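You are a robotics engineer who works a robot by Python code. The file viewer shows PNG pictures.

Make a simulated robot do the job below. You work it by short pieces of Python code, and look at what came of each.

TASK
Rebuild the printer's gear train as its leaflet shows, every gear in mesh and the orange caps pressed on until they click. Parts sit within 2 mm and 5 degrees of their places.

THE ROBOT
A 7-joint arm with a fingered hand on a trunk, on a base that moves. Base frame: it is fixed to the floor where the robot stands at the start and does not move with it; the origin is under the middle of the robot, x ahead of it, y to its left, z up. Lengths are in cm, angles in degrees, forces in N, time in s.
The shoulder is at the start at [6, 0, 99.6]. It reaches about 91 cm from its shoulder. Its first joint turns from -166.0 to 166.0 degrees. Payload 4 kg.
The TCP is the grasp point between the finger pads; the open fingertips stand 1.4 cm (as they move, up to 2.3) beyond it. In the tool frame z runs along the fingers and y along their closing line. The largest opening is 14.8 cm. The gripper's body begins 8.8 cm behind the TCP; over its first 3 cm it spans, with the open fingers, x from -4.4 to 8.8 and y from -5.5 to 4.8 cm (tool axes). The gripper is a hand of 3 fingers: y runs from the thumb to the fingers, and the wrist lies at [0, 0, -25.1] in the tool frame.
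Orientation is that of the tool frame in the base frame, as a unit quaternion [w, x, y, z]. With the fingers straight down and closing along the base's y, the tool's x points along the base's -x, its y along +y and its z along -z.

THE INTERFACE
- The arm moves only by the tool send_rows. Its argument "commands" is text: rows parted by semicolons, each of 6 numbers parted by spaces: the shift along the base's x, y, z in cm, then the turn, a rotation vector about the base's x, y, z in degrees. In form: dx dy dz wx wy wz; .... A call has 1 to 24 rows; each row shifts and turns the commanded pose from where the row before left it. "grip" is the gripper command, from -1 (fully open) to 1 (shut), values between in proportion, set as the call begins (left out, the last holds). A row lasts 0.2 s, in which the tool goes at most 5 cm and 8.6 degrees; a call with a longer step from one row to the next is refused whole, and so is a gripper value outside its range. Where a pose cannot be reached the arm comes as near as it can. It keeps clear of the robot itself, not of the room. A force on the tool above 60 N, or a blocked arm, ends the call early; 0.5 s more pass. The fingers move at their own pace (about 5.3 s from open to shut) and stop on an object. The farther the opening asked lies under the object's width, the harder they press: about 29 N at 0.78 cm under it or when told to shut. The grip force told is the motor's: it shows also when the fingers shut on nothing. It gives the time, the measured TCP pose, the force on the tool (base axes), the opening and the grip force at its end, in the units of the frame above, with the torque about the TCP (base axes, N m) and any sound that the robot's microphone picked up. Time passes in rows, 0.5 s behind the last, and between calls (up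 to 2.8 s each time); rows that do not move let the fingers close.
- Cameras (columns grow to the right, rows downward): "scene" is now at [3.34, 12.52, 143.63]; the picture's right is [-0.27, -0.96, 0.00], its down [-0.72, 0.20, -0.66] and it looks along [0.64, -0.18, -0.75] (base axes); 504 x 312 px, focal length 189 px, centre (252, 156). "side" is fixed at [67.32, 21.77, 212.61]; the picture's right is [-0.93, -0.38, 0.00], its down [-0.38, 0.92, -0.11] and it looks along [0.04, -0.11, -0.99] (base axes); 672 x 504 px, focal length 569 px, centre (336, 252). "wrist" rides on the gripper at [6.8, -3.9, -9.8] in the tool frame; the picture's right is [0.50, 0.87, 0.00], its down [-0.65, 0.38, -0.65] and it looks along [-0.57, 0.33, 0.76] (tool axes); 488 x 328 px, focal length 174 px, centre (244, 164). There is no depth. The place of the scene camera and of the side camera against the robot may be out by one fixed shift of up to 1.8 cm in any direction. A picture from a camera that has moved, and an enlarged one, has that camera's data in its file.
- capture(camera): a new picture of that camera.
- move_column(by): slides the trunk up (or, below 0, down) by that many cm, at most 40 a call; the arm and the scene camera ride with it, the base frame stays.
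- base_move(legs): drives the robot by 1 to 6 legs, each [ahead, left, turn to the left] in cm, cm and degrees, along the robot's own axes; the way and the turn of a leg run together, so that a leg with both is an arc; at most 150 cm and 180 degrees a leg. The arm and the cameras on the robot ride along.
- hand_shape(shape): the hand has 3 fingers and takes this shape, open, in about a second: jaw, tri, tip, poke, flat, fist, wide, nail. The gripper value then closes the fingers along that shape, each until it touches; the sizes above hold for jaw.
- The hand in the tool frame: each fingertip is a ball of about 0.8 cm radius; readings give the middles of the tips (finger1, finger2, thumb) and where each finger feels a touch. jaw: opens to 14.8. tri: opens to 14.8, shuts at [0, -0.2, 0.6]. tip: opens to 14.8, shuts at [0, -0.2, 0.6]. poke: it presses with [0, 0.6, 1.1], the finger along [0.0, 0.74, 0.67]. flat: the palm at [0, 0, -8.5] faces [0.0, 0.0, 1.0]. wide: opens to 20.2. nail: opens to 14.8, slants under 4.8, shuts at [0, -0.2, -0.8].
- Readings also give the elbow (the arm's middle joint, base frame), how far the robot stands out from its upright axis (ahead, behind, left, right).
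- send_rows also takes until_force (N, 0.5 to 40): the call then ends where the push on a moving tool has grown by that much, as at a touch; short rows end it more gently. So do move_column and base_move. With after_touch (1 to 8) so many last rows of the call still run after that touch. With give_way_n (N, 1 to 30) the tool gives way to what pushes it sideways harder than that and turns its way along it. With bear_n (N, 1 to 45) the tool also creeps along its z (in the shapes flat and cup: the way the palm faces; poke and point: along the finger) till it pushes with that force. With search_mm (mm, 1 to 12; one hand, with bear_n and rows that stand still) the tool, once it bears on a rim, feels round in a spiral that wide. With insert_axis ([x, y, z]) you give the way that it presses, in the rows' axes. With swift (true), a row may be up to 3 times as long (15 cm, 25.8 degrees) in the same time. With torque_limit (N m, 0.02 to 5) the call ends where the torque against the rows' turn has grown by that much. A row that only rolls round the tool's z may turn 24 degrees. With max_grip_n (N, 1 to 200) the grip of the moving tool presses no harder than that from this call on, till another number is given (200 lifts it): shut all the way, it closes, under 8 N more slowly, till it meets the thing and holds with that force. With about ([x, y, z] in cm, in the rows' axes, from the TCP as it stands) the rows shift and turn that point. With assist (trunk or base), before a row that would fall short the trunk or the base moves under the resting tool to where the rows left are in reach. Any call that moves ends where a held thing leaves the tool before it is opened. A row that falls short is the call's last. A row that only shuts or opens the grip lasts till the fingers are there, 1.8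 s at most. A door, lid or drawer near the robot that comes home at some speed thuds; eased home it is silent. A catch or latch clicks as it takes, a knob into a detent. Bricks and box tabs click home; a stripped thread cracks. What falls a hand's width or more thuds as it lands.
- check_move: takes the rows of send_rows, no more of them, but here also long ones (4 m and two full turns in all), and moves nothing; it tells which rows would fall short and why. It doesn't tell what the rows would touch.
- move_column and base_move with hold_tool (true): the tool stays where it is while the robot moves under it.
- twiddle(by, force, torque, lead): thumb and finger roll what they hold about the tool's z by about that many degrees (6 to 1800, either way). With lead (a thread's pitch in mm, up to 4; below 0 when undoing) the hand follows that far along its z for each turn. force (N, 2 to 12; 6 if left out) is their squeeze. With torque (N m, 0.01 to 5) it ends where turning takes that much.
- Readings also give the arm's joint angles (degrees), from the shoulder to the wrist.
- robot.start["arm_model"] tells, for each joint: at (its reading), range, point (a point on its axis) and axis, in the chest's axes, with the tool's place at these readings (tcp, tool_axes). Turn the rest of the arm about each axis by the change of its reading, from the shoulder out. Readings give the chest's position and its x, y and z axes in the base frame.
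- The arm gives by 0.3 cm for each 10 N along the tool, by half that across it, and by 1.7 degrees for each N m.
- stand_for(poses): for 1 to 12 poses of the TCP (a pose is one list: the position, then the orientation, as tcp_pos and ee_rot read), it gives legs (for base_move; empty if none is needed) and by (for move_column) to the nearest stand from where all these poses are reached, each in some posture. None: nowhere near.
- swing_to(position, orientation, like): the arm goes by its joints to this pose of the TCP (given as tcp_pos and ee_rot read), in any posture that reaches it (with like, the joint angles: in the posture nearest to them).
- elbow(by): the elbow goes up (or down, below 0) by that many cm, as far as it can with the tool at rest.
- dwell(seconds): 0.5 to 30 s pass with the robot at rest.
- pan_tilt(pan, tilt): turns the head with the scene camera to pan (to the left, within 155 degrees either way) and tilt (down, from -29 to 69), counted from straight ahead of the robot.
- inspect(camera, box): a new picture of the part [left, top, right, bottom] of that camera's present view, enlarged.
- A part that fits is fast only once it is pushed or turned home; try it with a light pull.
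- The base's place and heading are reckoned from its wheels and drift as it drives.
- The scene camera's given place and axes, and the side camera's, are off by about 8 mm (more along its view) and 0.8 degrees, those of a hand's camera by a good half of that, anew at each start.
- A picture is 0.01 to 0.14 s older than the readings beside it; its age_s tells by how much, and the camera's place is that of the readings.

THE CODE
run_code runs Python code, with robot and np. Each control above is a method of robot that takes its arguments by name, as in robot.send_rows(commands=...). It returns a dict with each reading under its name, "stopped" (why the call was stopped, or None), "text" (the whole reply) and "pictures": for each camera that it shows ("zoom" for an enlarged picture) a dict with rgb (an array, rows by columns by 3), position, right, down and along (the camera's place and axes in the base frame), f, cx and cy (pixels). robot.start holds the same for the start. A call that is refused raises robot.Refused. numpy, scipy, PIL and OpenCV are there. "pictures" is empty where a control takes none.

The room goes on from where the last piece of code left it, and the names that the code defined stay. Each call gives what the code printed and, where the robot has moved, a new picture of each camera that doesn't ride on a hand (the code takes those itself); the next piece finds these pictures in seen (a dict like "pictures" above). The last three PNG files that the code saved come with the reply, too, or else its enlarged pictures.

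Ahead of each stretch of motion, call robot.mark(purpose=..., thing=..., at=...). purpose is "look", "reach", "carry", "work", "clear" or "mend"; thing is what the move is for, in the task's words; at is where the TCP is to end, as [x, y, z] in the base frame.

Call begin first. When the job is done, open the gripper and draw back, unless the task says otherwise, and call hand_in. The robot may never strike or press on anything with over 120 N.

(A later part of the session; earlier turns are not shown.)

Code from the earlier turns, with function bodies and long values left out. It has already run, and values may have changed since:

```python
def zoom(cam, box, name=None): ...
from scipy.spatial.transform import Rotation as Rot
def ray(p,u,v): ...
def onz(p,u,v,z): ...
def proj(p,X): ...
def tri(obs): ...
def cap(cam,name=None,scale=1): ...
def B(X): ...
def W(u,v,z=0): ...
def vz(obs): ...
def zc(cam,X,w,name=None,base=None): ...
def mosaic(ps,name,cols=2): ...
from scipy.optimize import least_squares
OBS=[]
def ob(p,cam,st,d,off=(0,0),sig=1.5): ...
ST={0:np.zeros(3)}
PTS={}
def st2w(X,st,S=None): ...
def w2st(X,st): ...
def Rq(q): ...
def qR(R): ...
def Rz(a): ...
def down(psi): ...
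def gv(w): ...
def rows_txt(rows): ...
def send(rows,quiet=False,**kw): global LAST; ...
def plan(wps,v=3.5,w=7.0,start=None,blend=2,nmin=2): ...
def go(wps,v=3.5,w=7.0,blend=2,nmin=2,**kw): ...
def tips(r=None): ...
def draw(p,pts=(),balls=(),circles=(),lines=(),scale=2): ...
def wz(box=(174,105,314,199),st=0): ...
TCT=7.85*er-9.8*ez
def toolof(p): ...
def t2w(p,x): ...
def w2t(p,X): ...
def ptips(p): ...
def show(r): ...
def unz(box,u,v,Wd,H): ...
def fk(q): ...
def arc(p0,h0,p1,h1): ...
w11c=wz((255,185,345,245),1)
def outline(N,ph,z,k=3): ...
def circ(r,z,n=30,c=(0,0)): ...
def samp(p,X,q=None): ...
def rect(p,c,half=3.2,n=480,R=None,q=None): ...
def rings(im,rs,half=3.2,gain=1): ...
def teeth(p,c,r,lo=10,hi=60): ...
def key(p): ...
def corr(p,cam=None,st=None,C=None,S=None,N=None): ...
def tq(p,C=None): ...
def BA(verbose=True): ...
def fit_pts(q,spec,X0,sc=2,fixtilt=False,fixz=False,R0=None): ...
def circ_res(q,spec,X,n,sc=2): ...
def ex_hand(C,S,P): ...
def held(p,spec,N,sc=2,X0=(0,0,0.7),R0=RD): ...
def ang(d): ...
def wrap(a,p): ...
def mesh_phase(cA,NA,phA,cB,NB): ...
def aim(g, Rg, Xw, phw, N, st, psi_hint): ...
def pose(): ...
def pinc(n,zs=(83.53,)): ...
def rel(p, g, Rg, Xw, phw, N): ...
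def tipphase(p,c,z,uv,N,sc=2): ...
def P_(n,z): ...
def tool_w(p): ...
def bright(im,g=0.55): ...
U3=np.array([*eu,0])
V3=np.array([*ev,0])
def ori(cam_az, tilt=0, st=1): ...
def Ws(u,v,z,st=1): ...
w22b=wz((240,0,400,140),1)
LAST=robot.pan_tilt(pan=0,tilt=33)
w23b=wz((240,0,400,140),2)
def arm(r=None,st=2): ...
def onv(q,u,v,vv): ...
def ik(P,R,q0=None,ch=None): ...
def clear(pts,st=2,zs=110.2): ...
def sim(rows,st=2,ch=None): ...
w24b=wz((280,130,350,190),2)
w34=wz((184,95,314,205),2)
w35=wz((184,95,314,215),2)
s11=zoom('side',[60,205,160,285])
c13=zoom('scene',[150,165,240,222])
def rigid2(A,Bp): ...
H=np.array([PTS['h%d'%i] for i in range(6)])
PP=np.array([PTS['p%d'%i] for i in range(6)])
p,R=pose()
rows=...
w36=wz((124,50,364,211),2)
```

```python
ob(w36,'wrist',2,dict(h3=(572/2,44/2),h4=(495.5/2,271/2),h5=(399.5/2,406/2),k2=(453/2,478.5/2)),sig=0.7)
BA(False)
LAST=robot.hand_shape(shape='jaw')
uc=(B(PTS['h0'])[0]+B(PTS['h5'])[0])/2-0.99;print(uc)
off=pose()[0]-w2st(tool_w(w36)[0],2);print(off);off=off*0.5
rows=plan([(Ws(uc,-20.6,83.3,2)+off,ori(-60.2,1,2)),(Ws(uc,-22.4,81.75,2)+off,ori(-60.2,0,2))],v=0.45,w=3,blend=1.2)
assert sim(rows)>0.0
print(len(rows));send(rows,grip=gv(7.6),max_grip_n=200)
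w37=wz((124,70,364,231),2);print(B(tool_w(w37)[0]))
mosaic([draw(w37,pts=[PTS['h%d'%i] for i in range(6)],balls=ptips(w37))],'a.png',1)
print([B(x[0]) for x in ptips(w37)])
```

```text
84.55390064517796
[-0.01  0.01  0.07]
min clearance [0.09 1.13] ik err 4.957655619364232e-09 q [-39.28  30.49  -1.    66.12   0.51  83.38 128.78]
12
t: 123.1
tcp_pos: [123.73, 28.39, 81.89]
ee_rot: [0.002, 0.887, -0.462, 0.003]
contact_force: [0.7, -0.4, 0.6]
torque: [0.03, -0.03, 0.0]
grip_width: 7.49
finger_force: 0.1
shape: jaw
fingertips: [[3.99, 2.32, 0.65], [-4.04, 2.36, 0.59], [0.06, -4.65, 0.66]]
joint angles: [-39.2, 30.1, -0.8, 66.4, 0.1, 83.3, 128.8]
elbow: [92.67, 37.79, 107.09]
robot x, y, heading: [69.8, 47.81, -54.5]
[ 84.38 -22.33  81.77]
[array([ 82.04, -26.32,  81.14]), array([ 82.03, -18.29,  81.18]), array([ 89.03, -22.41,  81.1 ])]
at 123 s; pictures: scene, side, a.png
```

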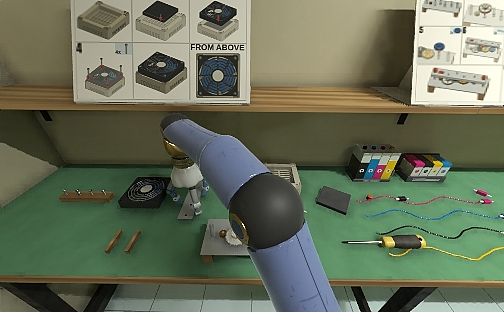

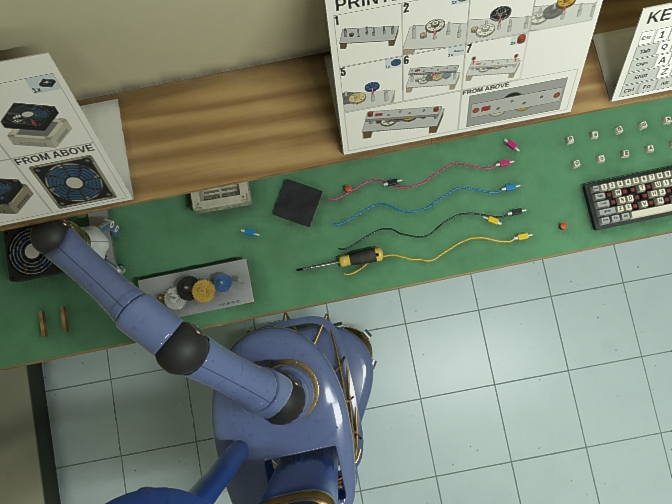

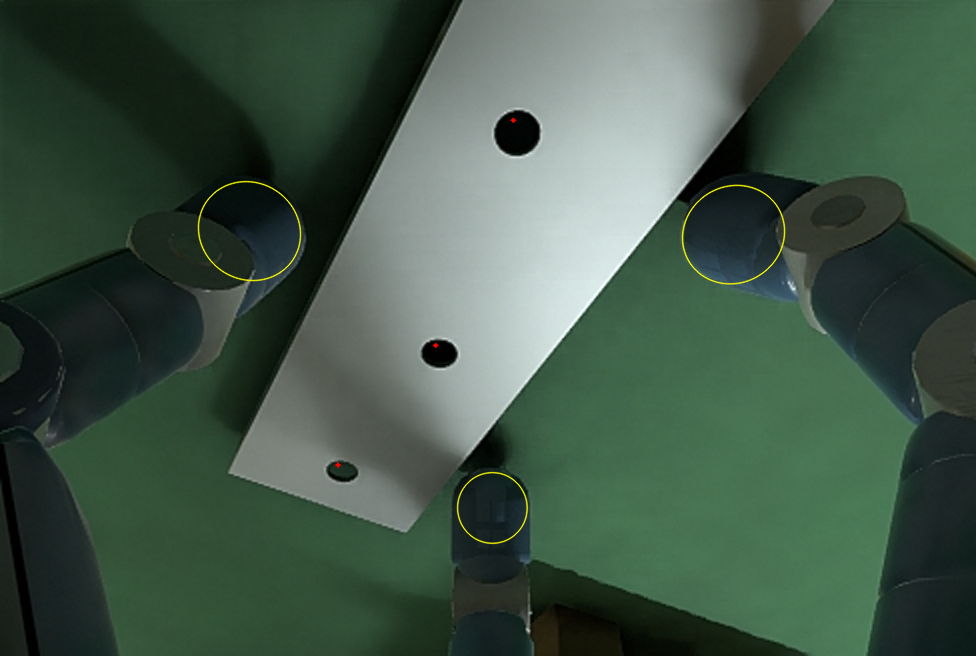

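```python
ob(w37,'wrist',2,dict(h3=(517/2,133/2),h4=(439.5/2,353/2),h5=(342.5/2,471/2),k2=(405/2,533/2),k1=(228/2,473/2)),sig=0.7)
BA(False);T=B(tool_w(w37)[0]);print(T)
du=((B(PTS['h0'])[0]+B(PTS['h5'])[0])/2-0.99-T[0]);d=U3*du;print(du)
send([[d[0],d[1],-0.15,0,0,0]]+[[0,0,-0.12,0,0,0]]*6,until_force=3)
if LAST['stopped']:
    send([[0]*6]*6,grip=1,max_grip_n=10,bear_n=5)
w38=wz((124,70,364,231),2);print(B(tool_w(w38)[0]))
mosaic([draw(w38,pts=[PTS['h%d'%i] for i in range(6)],balls=ptips(w38))],'a.png',1)
```

```text
[ 84.43 -22.42  81.74]
0.06366728027991542
t: 124.7
tcp_pos: [123.77, 28.62, 81.58]
ee_rot: [0.003, 0.887, -0.462, 0.003]
contact_force: [0.4, 0.5, 2.4]
torque: [0.07, 0.09, 0.02]
grip_width: 7.46
finger_force: 0.0
shape: jaw
fingertips: [[3.99, 2.32, 0.65], [-3.92, 2.27, 0.6], [0.06, -4.65, 0.66]]
touch: [-, [-3.97, 2.25, 1.51], -]
joint angles: [-39.3, 30.3, -0.8, 66.7, 0.1, 83.0, 129.0]
elbow: [92.52, 38.06, 106.99]
robot x, y, heading: [69.8, 47.81, -54.5]
stopped in row 6: the force on the tool changed by as much as was asked; the commanded pose now lies on the row's line, as far along as the tool got
t: 129.3
tcp_pos: [123.77, 28.63, 81.3]
ee_rot: [0.0, 0.887, -0.461, 0.003]
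contact_force: [-2.8, 0.7, 5.0]
mean force: [-1.66, 1.36, 3.76]
torque: [0.15, -0.09, 0.15]
grip_width: 5.48
finger_force: 9.5
shape: jaw
fingertips: [[2.56, 1.59, 0.42], [-2.06, 1.62, 0.31], [-0.02, -3.93, 0.59]]
touch: [[2.51, 1.12, 0.34], [-2.05, 1.01, 0.44], [0.05, -3.47, 0.76]]
joint angles: [-39.1, 30.0, -0.8, 67.3, 0.4, 82.5, 128.6]
elbow: [92.65, 37.51, 106.98]
robot x, y, heading: [69.8, 47.81, -54.5]
[ 84.48 -22.47  81.35]
at 129 s; pictures: scene, side, a.png
```

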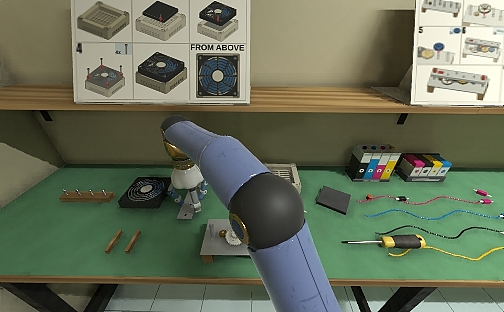

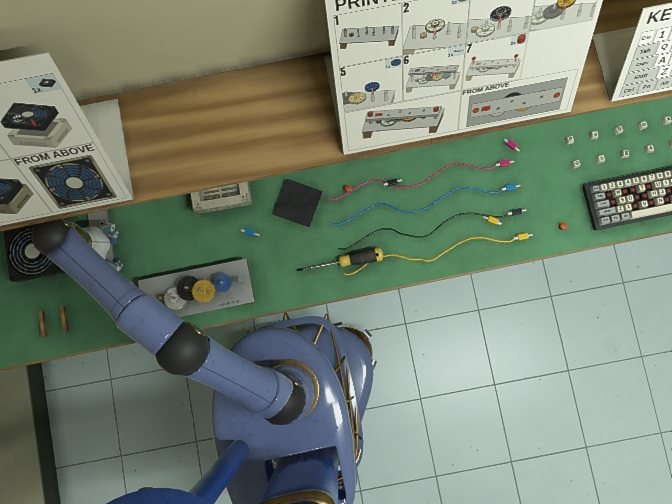

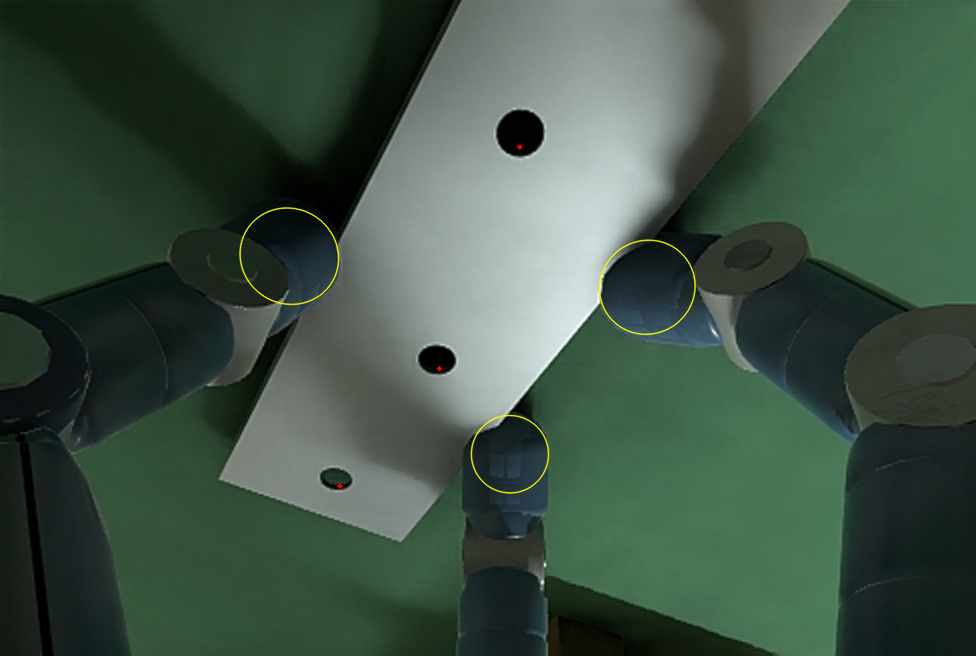

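```python
robot.mark(purpose='carry',thing='top plate',at=list(Ws(59.3,-10.2,87.9,2)))
def row(du=0,dv=0,dz=0,ru=0,rv=0,rz=0,st=2):
    Z=Rz(-ST[st][2]);return [*Z.apply(U3*du+V3*dv+[0,0,dz]),*Z.apply(U3*ru+V3*rv+[0,0,rz])]
send([row(0,0.05,0.3),row(0,0.5,0.4),row(0,0.9,0.5),row(0,0.6,0.3)])
w39=wz((124,70,364,231),2);print(B(tool_w(w39)[0]))
w39b=wz((164,0,404,161),2)
mosaic([draw(w39,balls=ptips(w39))],'a.png',1);mosaic([draw(w39b)],'b.png',1)
```

```text
t: 130.6
tcp_pos: [122.59, 30.32, 82.6]
ee_rot: [0.003, 0.887, -0.462, 0.0]
contact_force: [0.2, -0.1, -1.6]
torque: [-0.01, 0.05, -0.01]
grip_width: 5.27
finger_force: 10.2
shape: jaw
fingertips: [[2.31, 1.7, 0.39], [-2.05, 1.61, 0.37], [-0.05, -3.73, 0.67]]
touch: [[2.41, 1.19, 1.29], [-1.96, 1.07, 1.29], [0.01, -3.15, 0.58]]
joint angles: [-40.6, 27.0, -0.7, 69.7, 0.0, 83.3, 130.4]
elbow: [91.01, 38.69, 108.22]
robot x, y, heading: [69.8, 47.81, -54.5]
[ 84.49 -20.39  82.56]
at 131 s; pictures: scene, side, a.png, b.png
```

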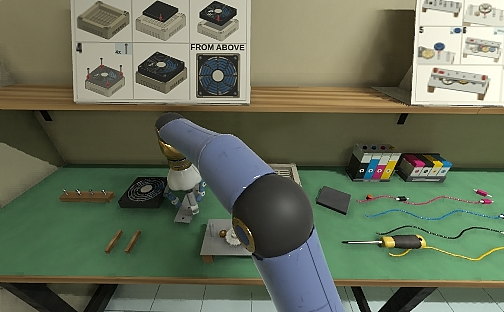

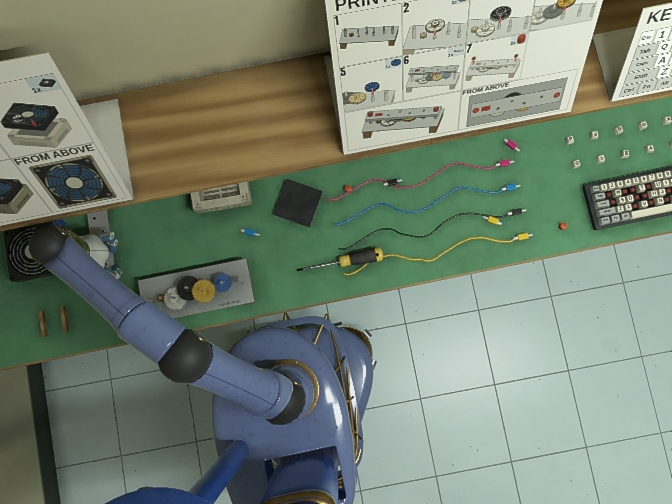

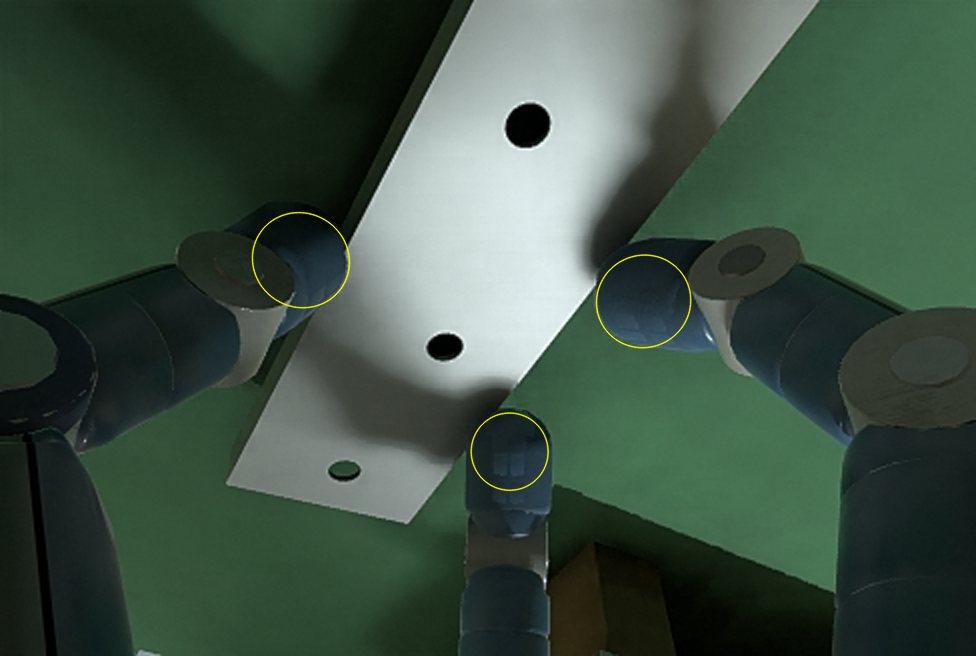

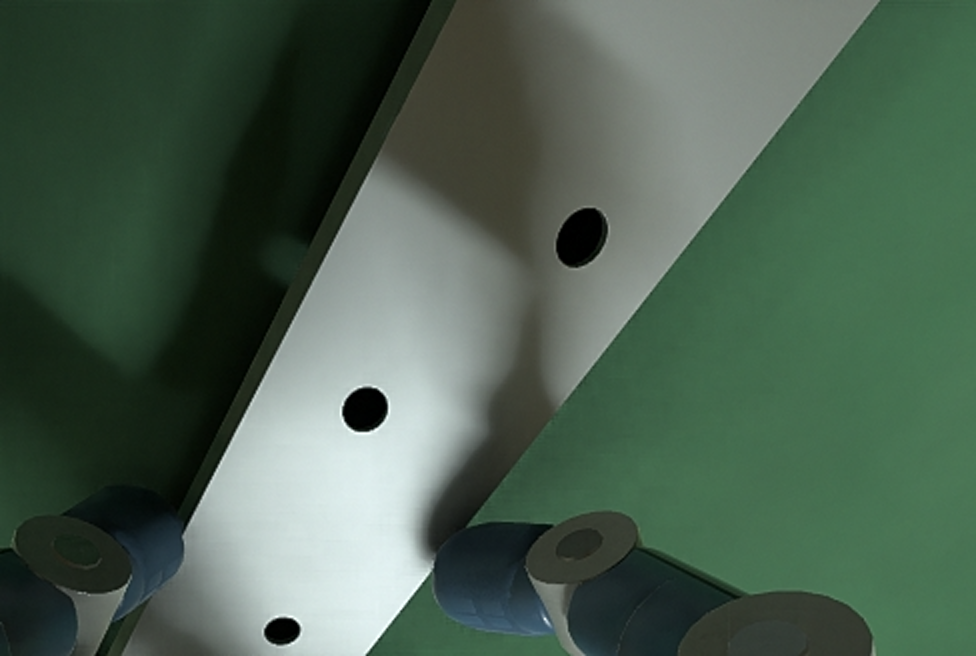

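```python
hc=(PTS['h0']+PTS['h5'])/2;hc[2]=80.9;ha=ang(PTS['h0']-PTS['h5'])
PL={n:np.array([*Rz(-ha).apply(PTS[n]-hc)[:2],0]) for n in ('h0','h1','h2','h3','h4','h5','k1','k2','k3','k4')};print(PL)
HW=2.235
def plate_pose(obs,edges,x0):
    # obs: (q,name,u,v); edges: (q,side,u,v)
    def res(x):
        R=Rot.from_rotvec(x[3:],degrees=True)*x0[1];n=R.apply([0,0,1]);out=[]
        def loc(q,u,v): o,d=ray(q,u,v);return R.inv().apply(o+d*((x[:3]-o)@n)/(d@n)-x[:3])
        for q,nm,u,v in obs: out+=list((loc(q,u,v)-PL[nm])[:2])
        for q,sd,u,v in edges: out.append(loc(q,u,v)[1]-sd)
        return np.array(out)
    so=least_squares(res,np.array([*x0[0],0,0,0.]));return so.x[:3],Rot.from_rotvec(so.x[3:],degrees=True)*x0[1],so.fun
T,R=tool_w(w37);x0=(R.inv().apply(hc-T),R.inv()*Rz(ha))
q=corr(w37);print('edges',[Rz(-ha).apply(onz(q,u/2,v/2,80.9)-hc) for u,v in ((462,0),(833,0))])
qa,qb=tq(w39),tq(w39b)
c,Rp,f=plate_pose([(qa,'h3',528/2,125.5/2),(qa,'h4',444.5/2,346.5/2),(qa,'h5',344.5/2,470/2),(qa,'k1',225/2,484/2),(qa,'k2',408/2,524/2),(qb,'h2',582/2,237.5/2)],[(qb,HW,457/2,0),(qb,-HW,880/2,0)],x0);print(f)
T,R=tool_w(w39)
for n in ('k1','k2','k3','k4'): print(n,B(T+R.apply(c+Rp.apply(PL[n]))))
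print('tilt',(R*Rp*Rz(-ha)).as_rotvec(degrees=True)@np.array([U3,V3,[0,0,1]]).T)
for t_,k in zip(LAST['fingertips'],LAST['touch']): print(Rp.inv().apply(np.array(t_)-c),Rp.inv().apply(np.array(k)-c))
zoom('scene',[150,165,240,225],'a.png')
```

```text
{'h0': array([10.59, -0.  ,  0.  ]), 'h1': array([4.76, 0.77, 0.  ]), 'h2': array([ 1.26, -0.77,  0.  ]), 'h3': array([-2.14,  0.59,  0.  ]), 'h4': array([-6.54, -0.35,  0.  ]), 'h5': array([-10.59,   0.  ,   0.  ]), 'k1': array([-11.9 ,   2.18,   0.  ]), 'k2': array([-11.92,  -2.21,   0.  ]), 'k3': array([11.86, -2.19,  0.  ]), 'k4': array([11.9 ,  2.25,  0.  ])}
edges [array([-0.98,  2.17,  0.  ]), array([ 1.54, -2.22,  0.  ])]
[-0.    0.   -0.02  0.01  0.01 -0.   -0.    0.02  0.01 -0.02  0.   -0.
 -0.01  0.01]
k1 [ 87.74 -14.45  82.2 ]
k2 [ 83.4  -14.33  81.55]
k3 [ 83.04 -38.09  80.68]
k4 [ 87.42 -38.23  81.33]
tilt [ 2.01 -8.46 -0.83]
[-3.58 -2.54  1.  ] [-3.45 -2.18  0.04]
[-7.94 -2.53  0.85] [-7.82 -2.14 -0.14]
[-5.99  2.73 -0.2 ] [-5.93  2.17 -0.02]
at 131 s; pictures: a.png
```

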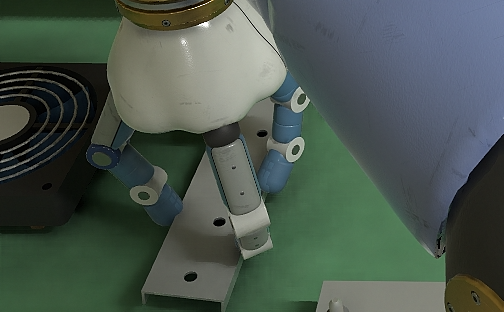

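```python
robot.mark(purpose='mend',thing='top plate',at=list(Ws(84.6,-21.2,80.8,2)))
send([row(0.03,0.5,0,-0.1,0.6,0.1)]+[row(0.06,1.0,-0.05,-0.35,1.7,0.17)]*4+[row(0.03,0.5,-0.1,-0.1,0.8,0)]+[row(0,0,-0.1)]*6,until_force=2.5)
w40=wz((124,70,364,231),2);print(B(tool_w(w40)[0]))
mosaic([draw(w40,balls=ptips(w40))],'a.png',1)
zoom('scene',[140,175,240,237],'b.png')
```

```text
t: 133.6
tcp_pos: [120.12, 34.53, 82.15]
ee_rot: [0.072, 0.887, -0.455, -0.02]
contact_force: [-0.6, 0.1, -1.5]
torque: [-0.01, 0.04, -0.02]
grip_width: 4.5
finger_force: 9.7
shape: jaw
fingertips: [[1.61, 1.01, 0.16], [-2.45, 1.5, 0.59], [0.01, -3.14, 0.65]]
touch: [-, [-2.62, 1.06, 1.49], [-0.26, -2.7, 0.75]]
joint angles: [-48.4, 24.4, -0.8, 75.0, -6.5, 85.6, 138.1]
elbow: [90.32, 41.04, 108.79]
robot x, y, heading: [69.8, 47.82, -54.5]
stopped in row 9: the force on the tool changed by as much as was asked; the commanded pose now lies on the row's line, as far along as the tool got
[ 84.94 -15.4   82.26]
at 134 s; pictures: scene, side, a.png, b.png
```

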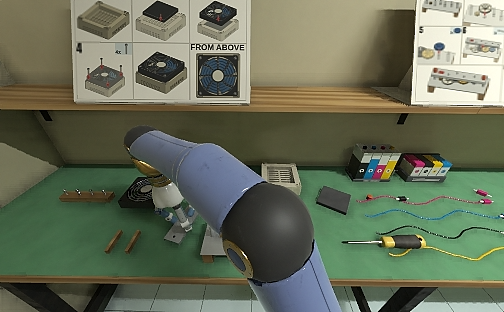

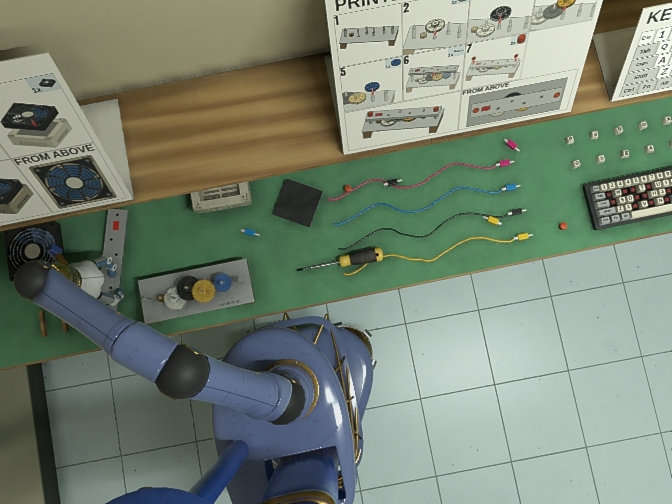

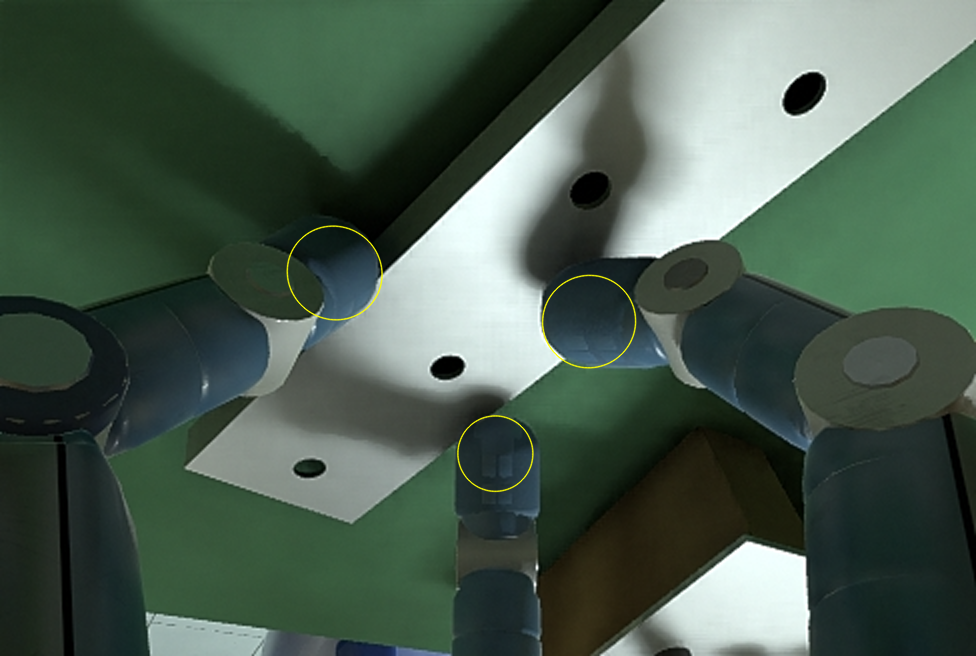

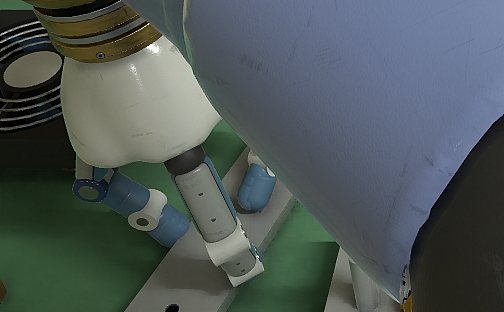

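```python
send([row(0,0,-0.15),row(0,0,-0.05),row(),row()],grip=gv(7.5),quiet=True);print(LAST['grip_width'],LAST.get('touch'))
go([(Ws(84.9,-15.6,83.6,2),None),(Ws(83.6,-18,85.6,2),ori(-76,0,2))],v=1.2,w=4)
w41=wz((114,20,394,208),2);print(B(tool_w(w41)[0]))
mosaic([draw(w41)],'a.png',1)
s13=zoom('side',[70,200,170,275],'b.png');s13['cam']='side'
```

```text
7.37 None
t: 136.9
tcp_pos: [120.45, 31.6, 85.44]
ee_rot: [0.001, 0.813, -0.582, 0.001]
contact_force: [0.8, 0.2, 0.3]
torque: [0.0, -0.01, 0.01]
grip_width: 7.48
finger_force: 0.2
shape: jaw
fingertips: [[3.9, 2.23, 0.49], [-3.95, 2.27, 0.59], [-0.03, -4.54, 0.58]]
joint angles: [-43.5, 22.3, -3.6, 72.1, 1.3, 85.6, 146.6]
elbow: [89.01, 39.59, 109.56]
robot x, y, heading: [69.8, 47.81, -54.5]
[ 83.52 -18.03  85.58]
at 137 s; pictures: scene, side, a.png, b.png
```

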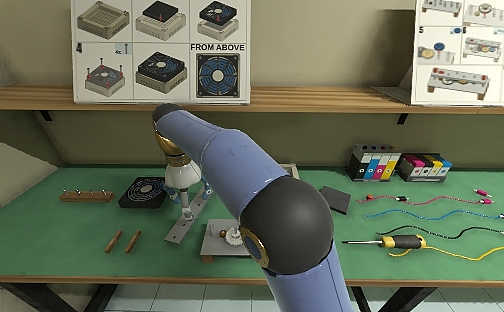

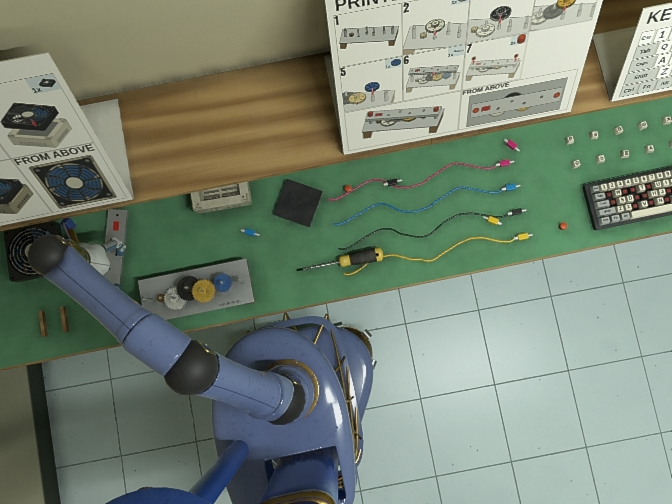

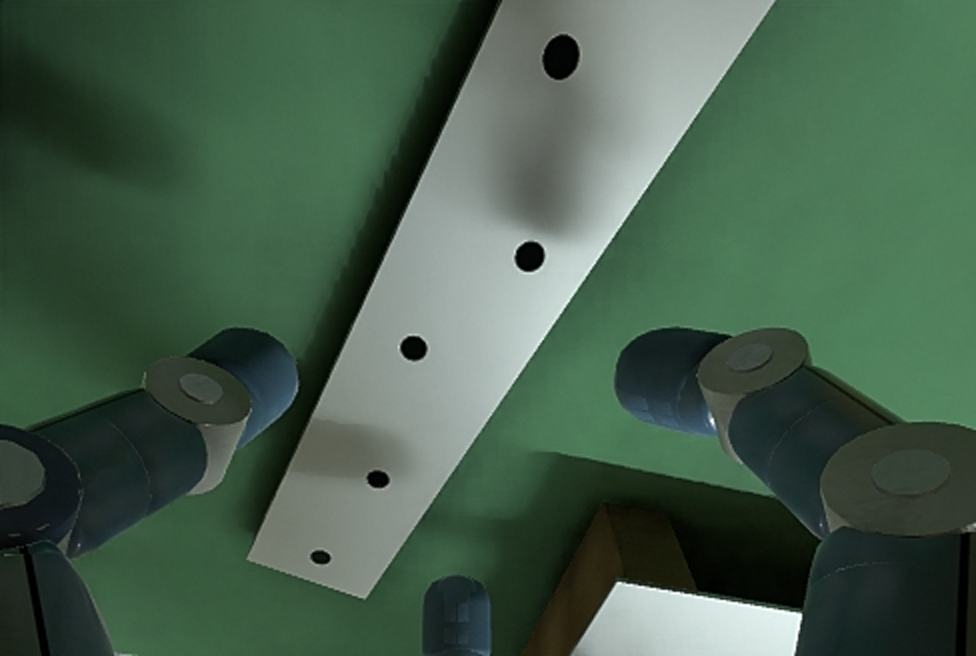

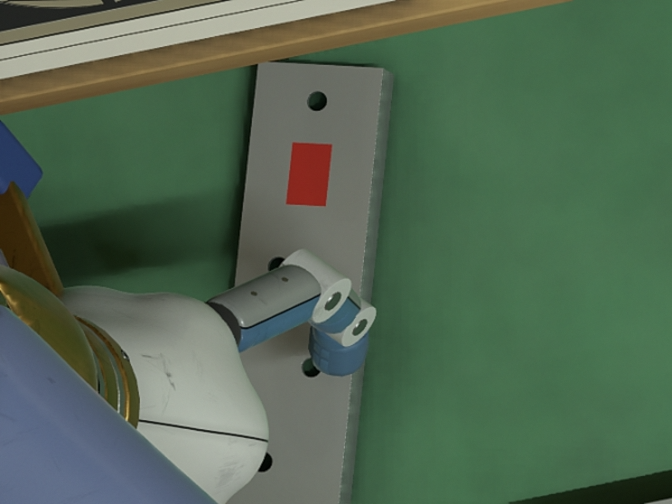

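```python
ob(w41,'wrist',2,dict(c1=(617/2,582/2)),sig=0.7);BA(False)
q=corr(w41)
c,Rp,f=plate_pose([(q,'h1',561/2,57/2),(q,'h2',529.5/2,256.5/2),(q,'h3',413.5/2,348/2),(q,'h4',378/2,479/2),(q,'h5',320.5/2,557/2),(q,'k1',247/2,560/2),(q,'k2',365/2,599/2),(corr(s13),'h0',317,101)],[],(W(84,-20,80.9),Rz(ha-16)));print(B(c),(Rp*Rz(-ha)).as_rotvec(degrees=True),f)
pa=ang(Rp.apply([1,0,0]));camaz=pa-33.81+30;print(camaz)
HC=c+Rz(pa).apply([0,-0.97,0]);print(B(HC))
LAST=robot.hand_shape(shape='nail')
robot.mark(purpose='reach',thing='top plate',at=list(w2st([HC[0],HC[1],80.7],2)))
off=(pose()[0]-w2st(tool_w(w41)[0],2));print(off)
rows=plan([(w2st([HC[0],HC[1],83.2],2)+off,ori(camaz,0,2)),(w2st([HC[0],HC[1],81.9],2)+off,None)],v=0.36,blend=2)
assert sim(rows)>0.5
send(rows,grip=gv(7.0),max_grip_n=200)
w42=wz((124,70,364,231),2);print(B(tool_w(w42)[0]))
mosaic([draw(w42,balls=ptips(w42),pts=[c+Rp.apply(PL[n]) for n in PL])],'a.png',1)
```

```text
[ 83.7  -20.57  80.89] [  0.45  -0.58 -14.66] [-0.03 -0.02  0.01 -0.01  0.03  0.01  0.01  0.    0.    0.01 -0.01  0.
 -0.01  0.   -0.    0.02]
-74.89250718837226
[ 82.77 -20.32  80.89]
[-0.08  0.   -0.03]
min clearance [0.78 2.38] ik err 1.130089799517009e-09 q [-41.05  24.92  -3.6   74.84   1.54  80.28 142.63]
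t: 141.2
tcp_pos: [121.2, 29.44, 81.97]
ee_rot: [0.001, 0.821, -0.571, -0.001]
contact_force: [-0.3, 0.3, -0.5]
torque: [0.0, 0.0, 0.03]
grip_width: 7.04
finger_force: 0.0
shape: nail
fingertips: [[3.73, 2.15, 0.52], [-3.7, 2.11, 0.5], [0.03, -4.36, 0.52]]
joint angles: [-41.3, 24.8, -3.9, 74.4, 1.6, 80.8, 142.4]
elbow: [89.95, 38.68, 108.63]
robot x, y, heading: [69.8, 47.81, -54.5]
[ 82.78 -20.35  82.1 ]
at 141 s; pictures: scene, side, a.png
```

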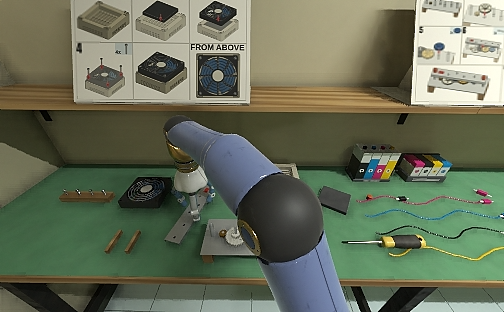

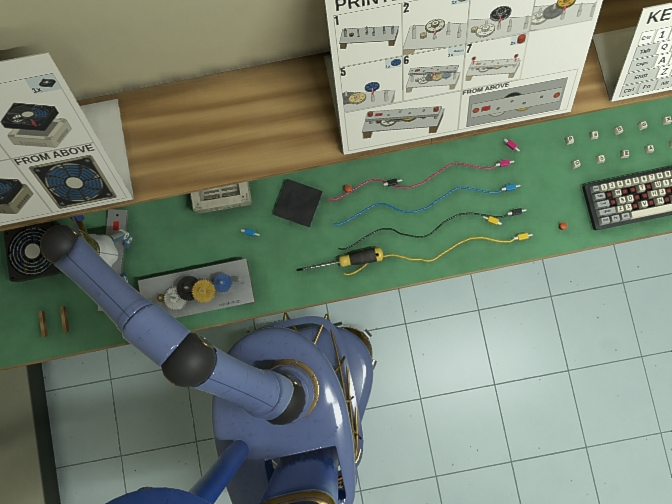

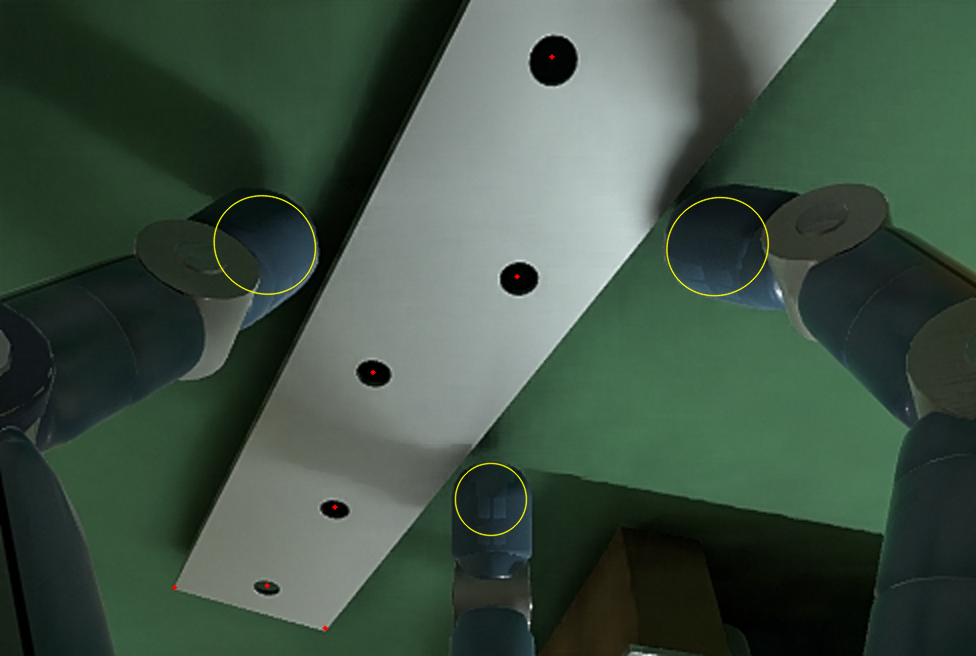

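```python
send([row(0,0,-0.3),row(0,0,-0.25)],quiet=True)
send([row(0,0,-0.1)]*10,grip=gv(6.35),until_force=4)
w43=wz((124,70,364,231),2);print(B(tool_w(w43)[0]))
mosaic([draw(w43,balls=ptips(w43),pts=[c+Rp.apply(PL[n]) for n in PL])],'a.png',1)
```

```text
t: 143.4
tcp_pos: [121.1, 29.22, 81.46]
ee_rot: [0.001, 0.82, -0.572, 0.0]
contact_force: [0.7, -0.3, 4.0]
torque: [0.02, 0.01, 0.0]
grip_width: 6.39
finger_force: 7.7
shape: nail
fingertips: [[2.52, 1.65, 0.01], [-2.51, 1.67, 0.01], [-0.03, -3.81, 0.24]]
touch: [[2.49, 1.21, 0.36], [-2.53, 1.15, 0.47], [0.05, -3.2, 0.42]]
joint angles: [-41.3, 24.9, -4.0, 75.4, 1.6, 79.8, 142.4]
elbow: [89.95, 38.68, 108.63]
robot x, y, heading: [69.8, 47.81, -54.5]
stopped in row 4: the force on the tool changed by as much as was asked; the commanded pose now lies on the row's line, as far along as the tool got
[ 82.75 -20.43  81.44]
at 143 s; pictures: scene, side, a.png
```

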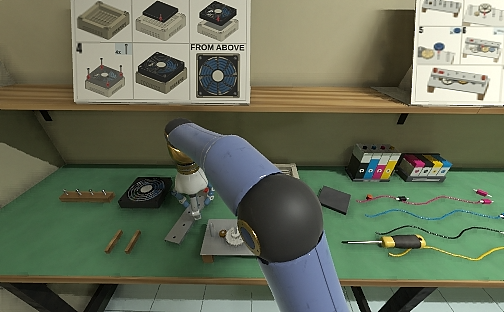

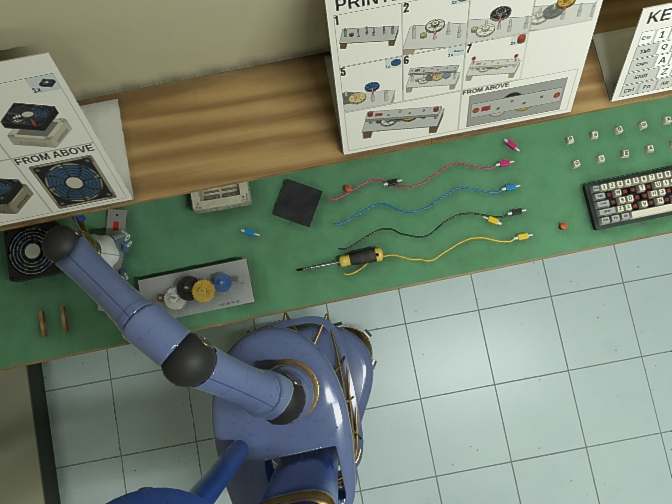

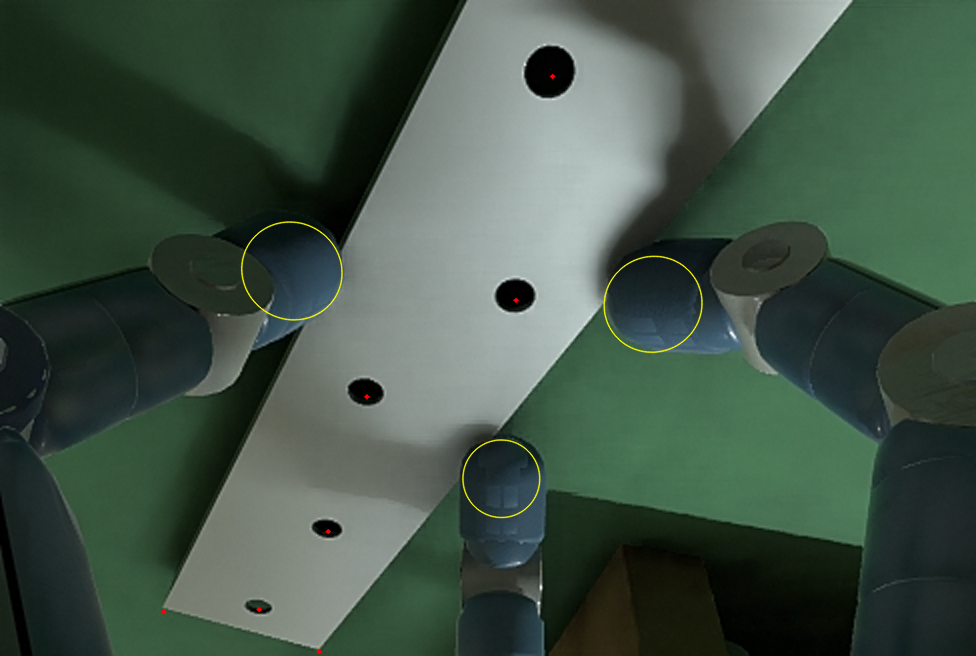

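```python
for p_,uv,n in ((w22b,(737-488,53),'k2'),(w22b,(857-488,53),'k1'),(c13,(829-672,304.5),'k1'),(c13,(909-672,305),'k2'),(w24b,(118,738-504),'k3')):
    o,d=ray(corr(p_),*uv);X=hc+Rz(ha).apply(PL[n]);t_=((X-o)[:2]@d[:2])/(d[:2]@d[:2]);print(n,(o+d*t_)-X)
a=zc('scene',w2st(c,2),45);b=zc('scene',w2st(c+Rp.apply([-11,0,0]),2),30)
w43a=wz((255,115,335,175),2);w43b=wz((210,160,290,220),2)
mosaic([bright(a['rgb'],.7),bright(b['rgb'],.7),bright(w43a['rgb']),bright(w43b['rgb'])],'a.png')
```

```text
k2 [ 0.02  0.07 -0.73]
k1 [ 0.    0.02 -0.91]
k1 [ 0.02  0.03 -0.84]
k2 [ 0.05  0.09 -0.74]
k3 [ 0.03  0.04 -1.18]
at 143 s; pictures: a.png
```

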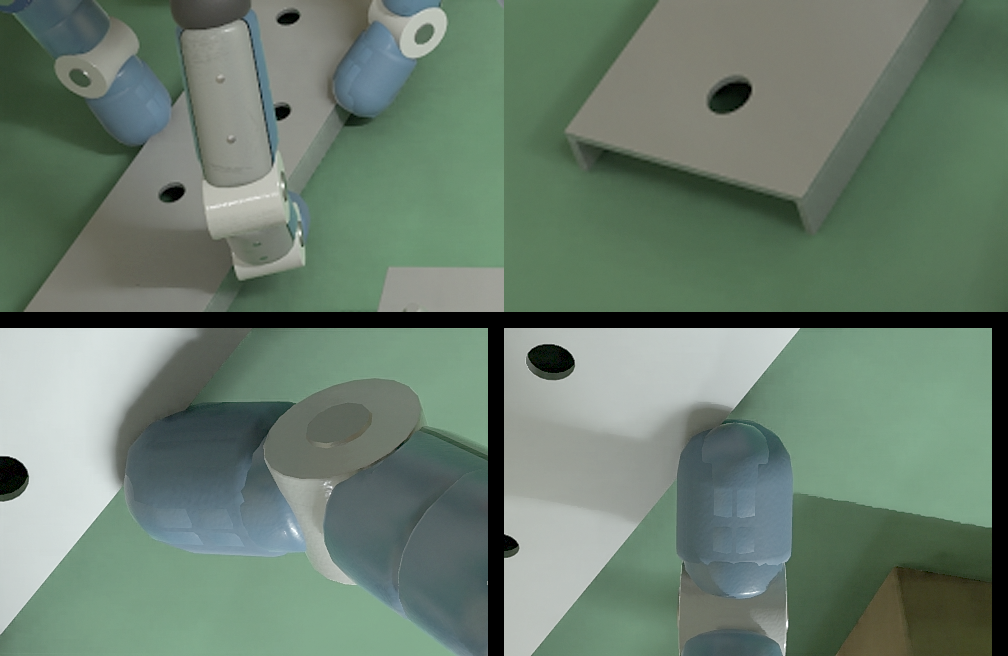

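```python
robot.mark(purpose='mend',thing='top plate',at=list(w2st(c+Rz(pa).apply([3.4,0,0]),2)))
def ori_pl(pa,tau,st=2): return Rz(-ST[st][2])*Rot.from_rotvec(-tau*Rz(pa).apply([0,1,0]),degrees=True)*down(pa-33.81+60-176.19)
Rt=ori_pl(pa,13)
for t_ in ([3.16,1.82,-0.3],[-3.16,1.82,-0.3],[0,-3.65,-0.3],[0,0,-25.1],TCT): print(Rz(-pa+ST[2][2]).apply(Rt.apply(t_)))
send([row(0,0,0.3),row(0,0.1,0.7)],grip=gv(7.2),quiet=True);print(LAST['grip_width'],LAST.get('touch'),LAST['fingertips'])
HC=c+Rz(pa).apply([3.4,0,0])
rows=plan([(pose()[0]+[0,0,0.5],None),(w2st([HC[0],HC[1],82.6],2),Rt)],v=0.8,w=5,blend=1)
assert sim(rows)>0.5
send(rows,grip=gv(5.8))
w44=wz((124,70,364,231),2);print(B(tool_w(w44)[0]))
mosaic([draw(w44,balls=ptips(w44),pts=[c+Rp.apply(PL[n]) for n in PL])],'a.png',1)
cap('wrist','b.png',2)
```

```text
[3.49 0.   1.11]
[-1.85 -3.16 -0.12]
[-1.85  3.16 -0.12]
[-5.65  0.   24.46]
[ 1.62  6.8  10.43]
7.25 None [[3.67, 2.19, 0.67], [-3.8, 2.2, 0.66], [0.02, -4.46, 0.65]]
min clearance [1.1  2.61] ik err 6.123457296780543e-11 q [-44.13  24.13  -4.    75.89  -9.51  72.85 117.93]
t: 146.3
tcp_pos: [123.53, 26.43, 82.56]
ee_rot: [0.087, 0.934, -0.339, 0.073]
contact_force: [0.2, 1.0, 0.1]
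torque: [0.02, -0.03, -0.03]
grip_width: 5.78
finger_force: 0.1
shape: nail
fingertips: [[3.21, 1.85, -0.23], [-3.17, 1.79, -0.25], [0.01, -3.7, -0.28]]
joint angles: [-42.4, 24.1, -1.5, 75.5, -10.5, 73.2, 118.7]
elbow: [89.8, 39.15, 108.88]
robot x, y, heading: [69.8, 47.81, -54.5]
[ 82.86 -23.95  82.62]
at 146 s; pictures: scene, side, a.png, b.png
```

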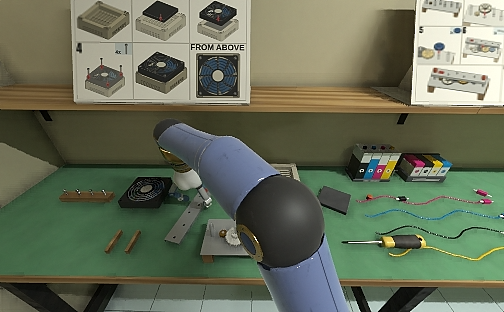

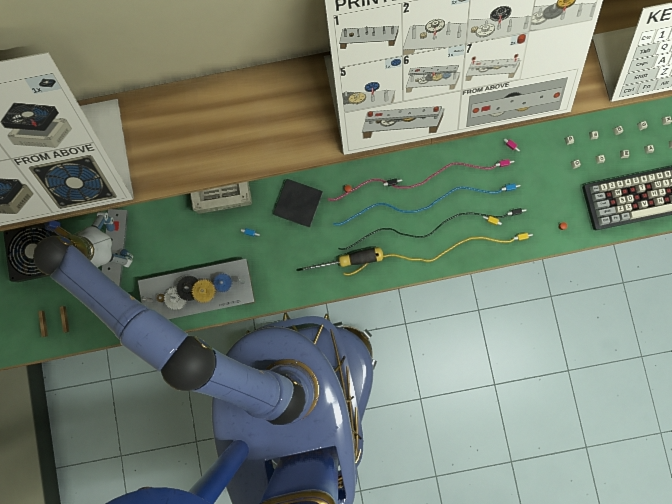

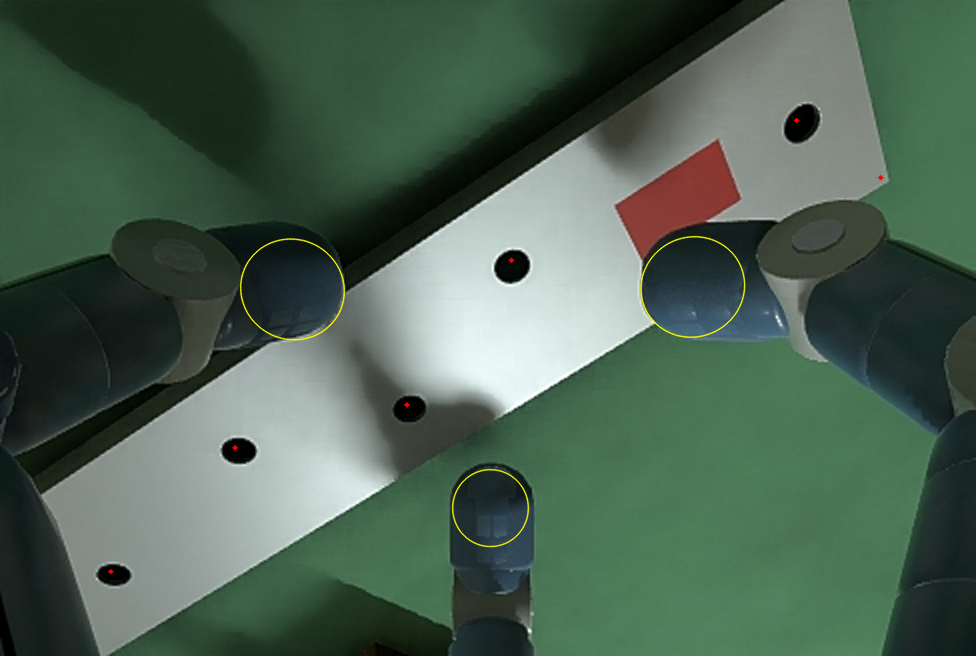

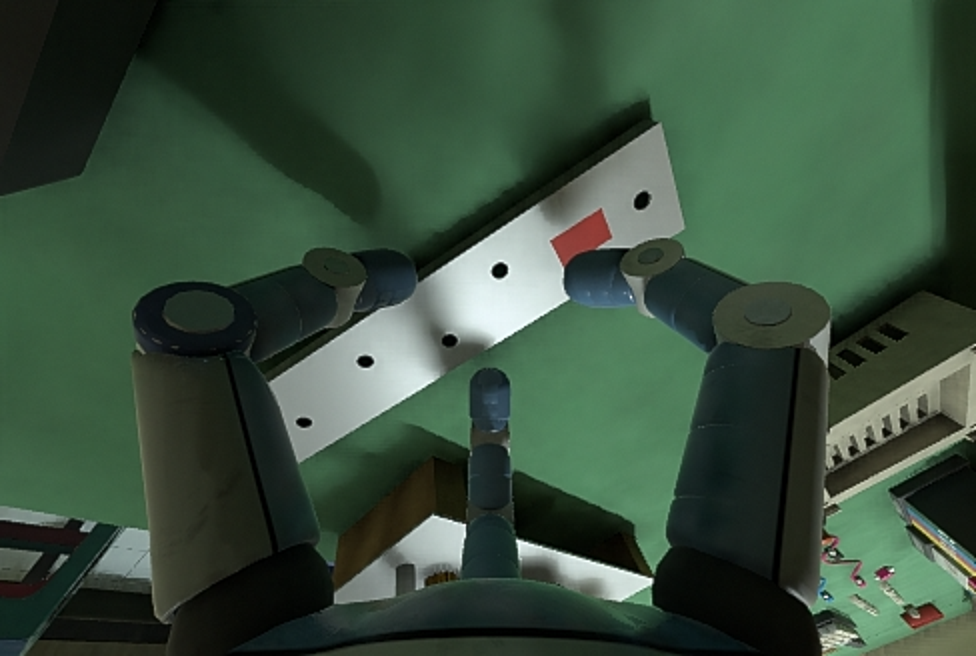

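```python
def blob(p,u,v,r=16,sc=1):
    im=p['rgb'].astype(float).mean(2);u0,v0=u/sc,v/sc
    for _ in range(2):
        ys,xs=np.mgrid[0:im.shape[0],0:im.shape[1]];dd=np.hypot(xs+.5-u0,ys+.5-v0);ring=np.median(im[(dd>r-2)&(dd<r)]);lo=np.percentile(im[dd<r],5)
        wgt=np.clip(((ring-im)/(ring-lo)-0.3)/0.3,0,1)*(dd<r);u0,v0=((xs+.5)*wgt).sum()/wgt.sum(),((ys+.5)*wgt).sum()/wgt.sum()
    return u0,v0
def plate_tool(p,d,edges=(),x0=None,sc=2,more=()):
    q=tq(p)
    if x0 is None: x0=PT
    c_,R_,f=plate_pose([(q,n,u/sc,v/sc) for n,(u,v) in d.items()]+[(tq(pp),n,u,v) for pp,n,u,v in more],[(q,sd,u/sc,v/sc) for sd,u,v in edges],x0);print('fit',np.abs(f).max().round(3),'c',c_)
    for i,t_ in enumerate(p['r']['fingertips']):
        k=p['r'].get('touch');k=None if k is None else k[i]
        print(Rot.inv(R_).apply(np.array(t_)-c_), R_.inv().apply(np.array(k)-c_) if isinstance(k,(list,np.ndarray)) else None)
    return c_,R_
T,R=tool_w(w44);PT=(R.inv().apply(c-T),R.inv()*Rp)
PT=plate_tool(w44,dict(h0=(802,123),h1=(512,266),h2=(409.5,408.5),h3=(239,451),h4=(114,574.5),k3=(889,181)),[(2.2,785,0),(2.2,42,493),(-2.2,110,656)])
print((R*PT[1]*Rz(-pa)).as_rotvec(degrees=True))
loc=[PT[1].inv().apply(np.array(t_)-PT[0]) for t_ in LAST['fingertips']];dy=-(loc[1][1]+loc[2][1])/2
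d=Rz(pa-ST[2][2]).apply([0,dy,0]);print(dy)
send([[d[0],d[1],-0.4,0,0,0]]+[row(0,0,-0.3)]*2+[row(0,0,-0.15)]*8,until_force=5)
w45=wz((124,60,384,235),2);print(B(tool_w(w45)[0]))
mosaic([draw(w45,balls=ptips(w45),pts=[c+Rp.apply(PL[n]) for n in PL])],'a.png',1)
```

```text
fit 0.048 c [-3.34 -1.76  0.84]
[7.06 0.05 2.69] None
[ 1.61 -3.03  1.42] None
[1.66 3.31 1.59] None
[-0.65  1.03  0.26]
-0.143536702117965
t: 148.7
tcp_pos: [123.31, 26.44, 81.08]
ee_rot: [0.084, 0.933, -0.341, 0.073]
contact_force: [-0.6, -0.3, 1.2]
torque: [0.06, -0.04, 0.0]
grip_width: 5.75
finger_force: 0.0
shape: nail
fingertips: [[3.21, 1.85, -0.23], [-3.22, 1.89, -0.2], [0.01, -3.7, -0.28]]
touch: [-, -, [-0.49, -3.55, 0.66]]
joint angles: [-42.4, 24.1, -1.6, 78.2, -10.5, 70.6, 119.2]
elbow: [89.9, 39.61, 109.08]
robot x, y, heading: [69.8, 47.81, -54.5]
stopped in row 10: the force on the tool changed by as much as was asked; the commanded pose now lies on the row's line, as far along as the tool got
[ 82.77 -23.91  81.15]
at 149 s; pictures: scene, side, a.png
```

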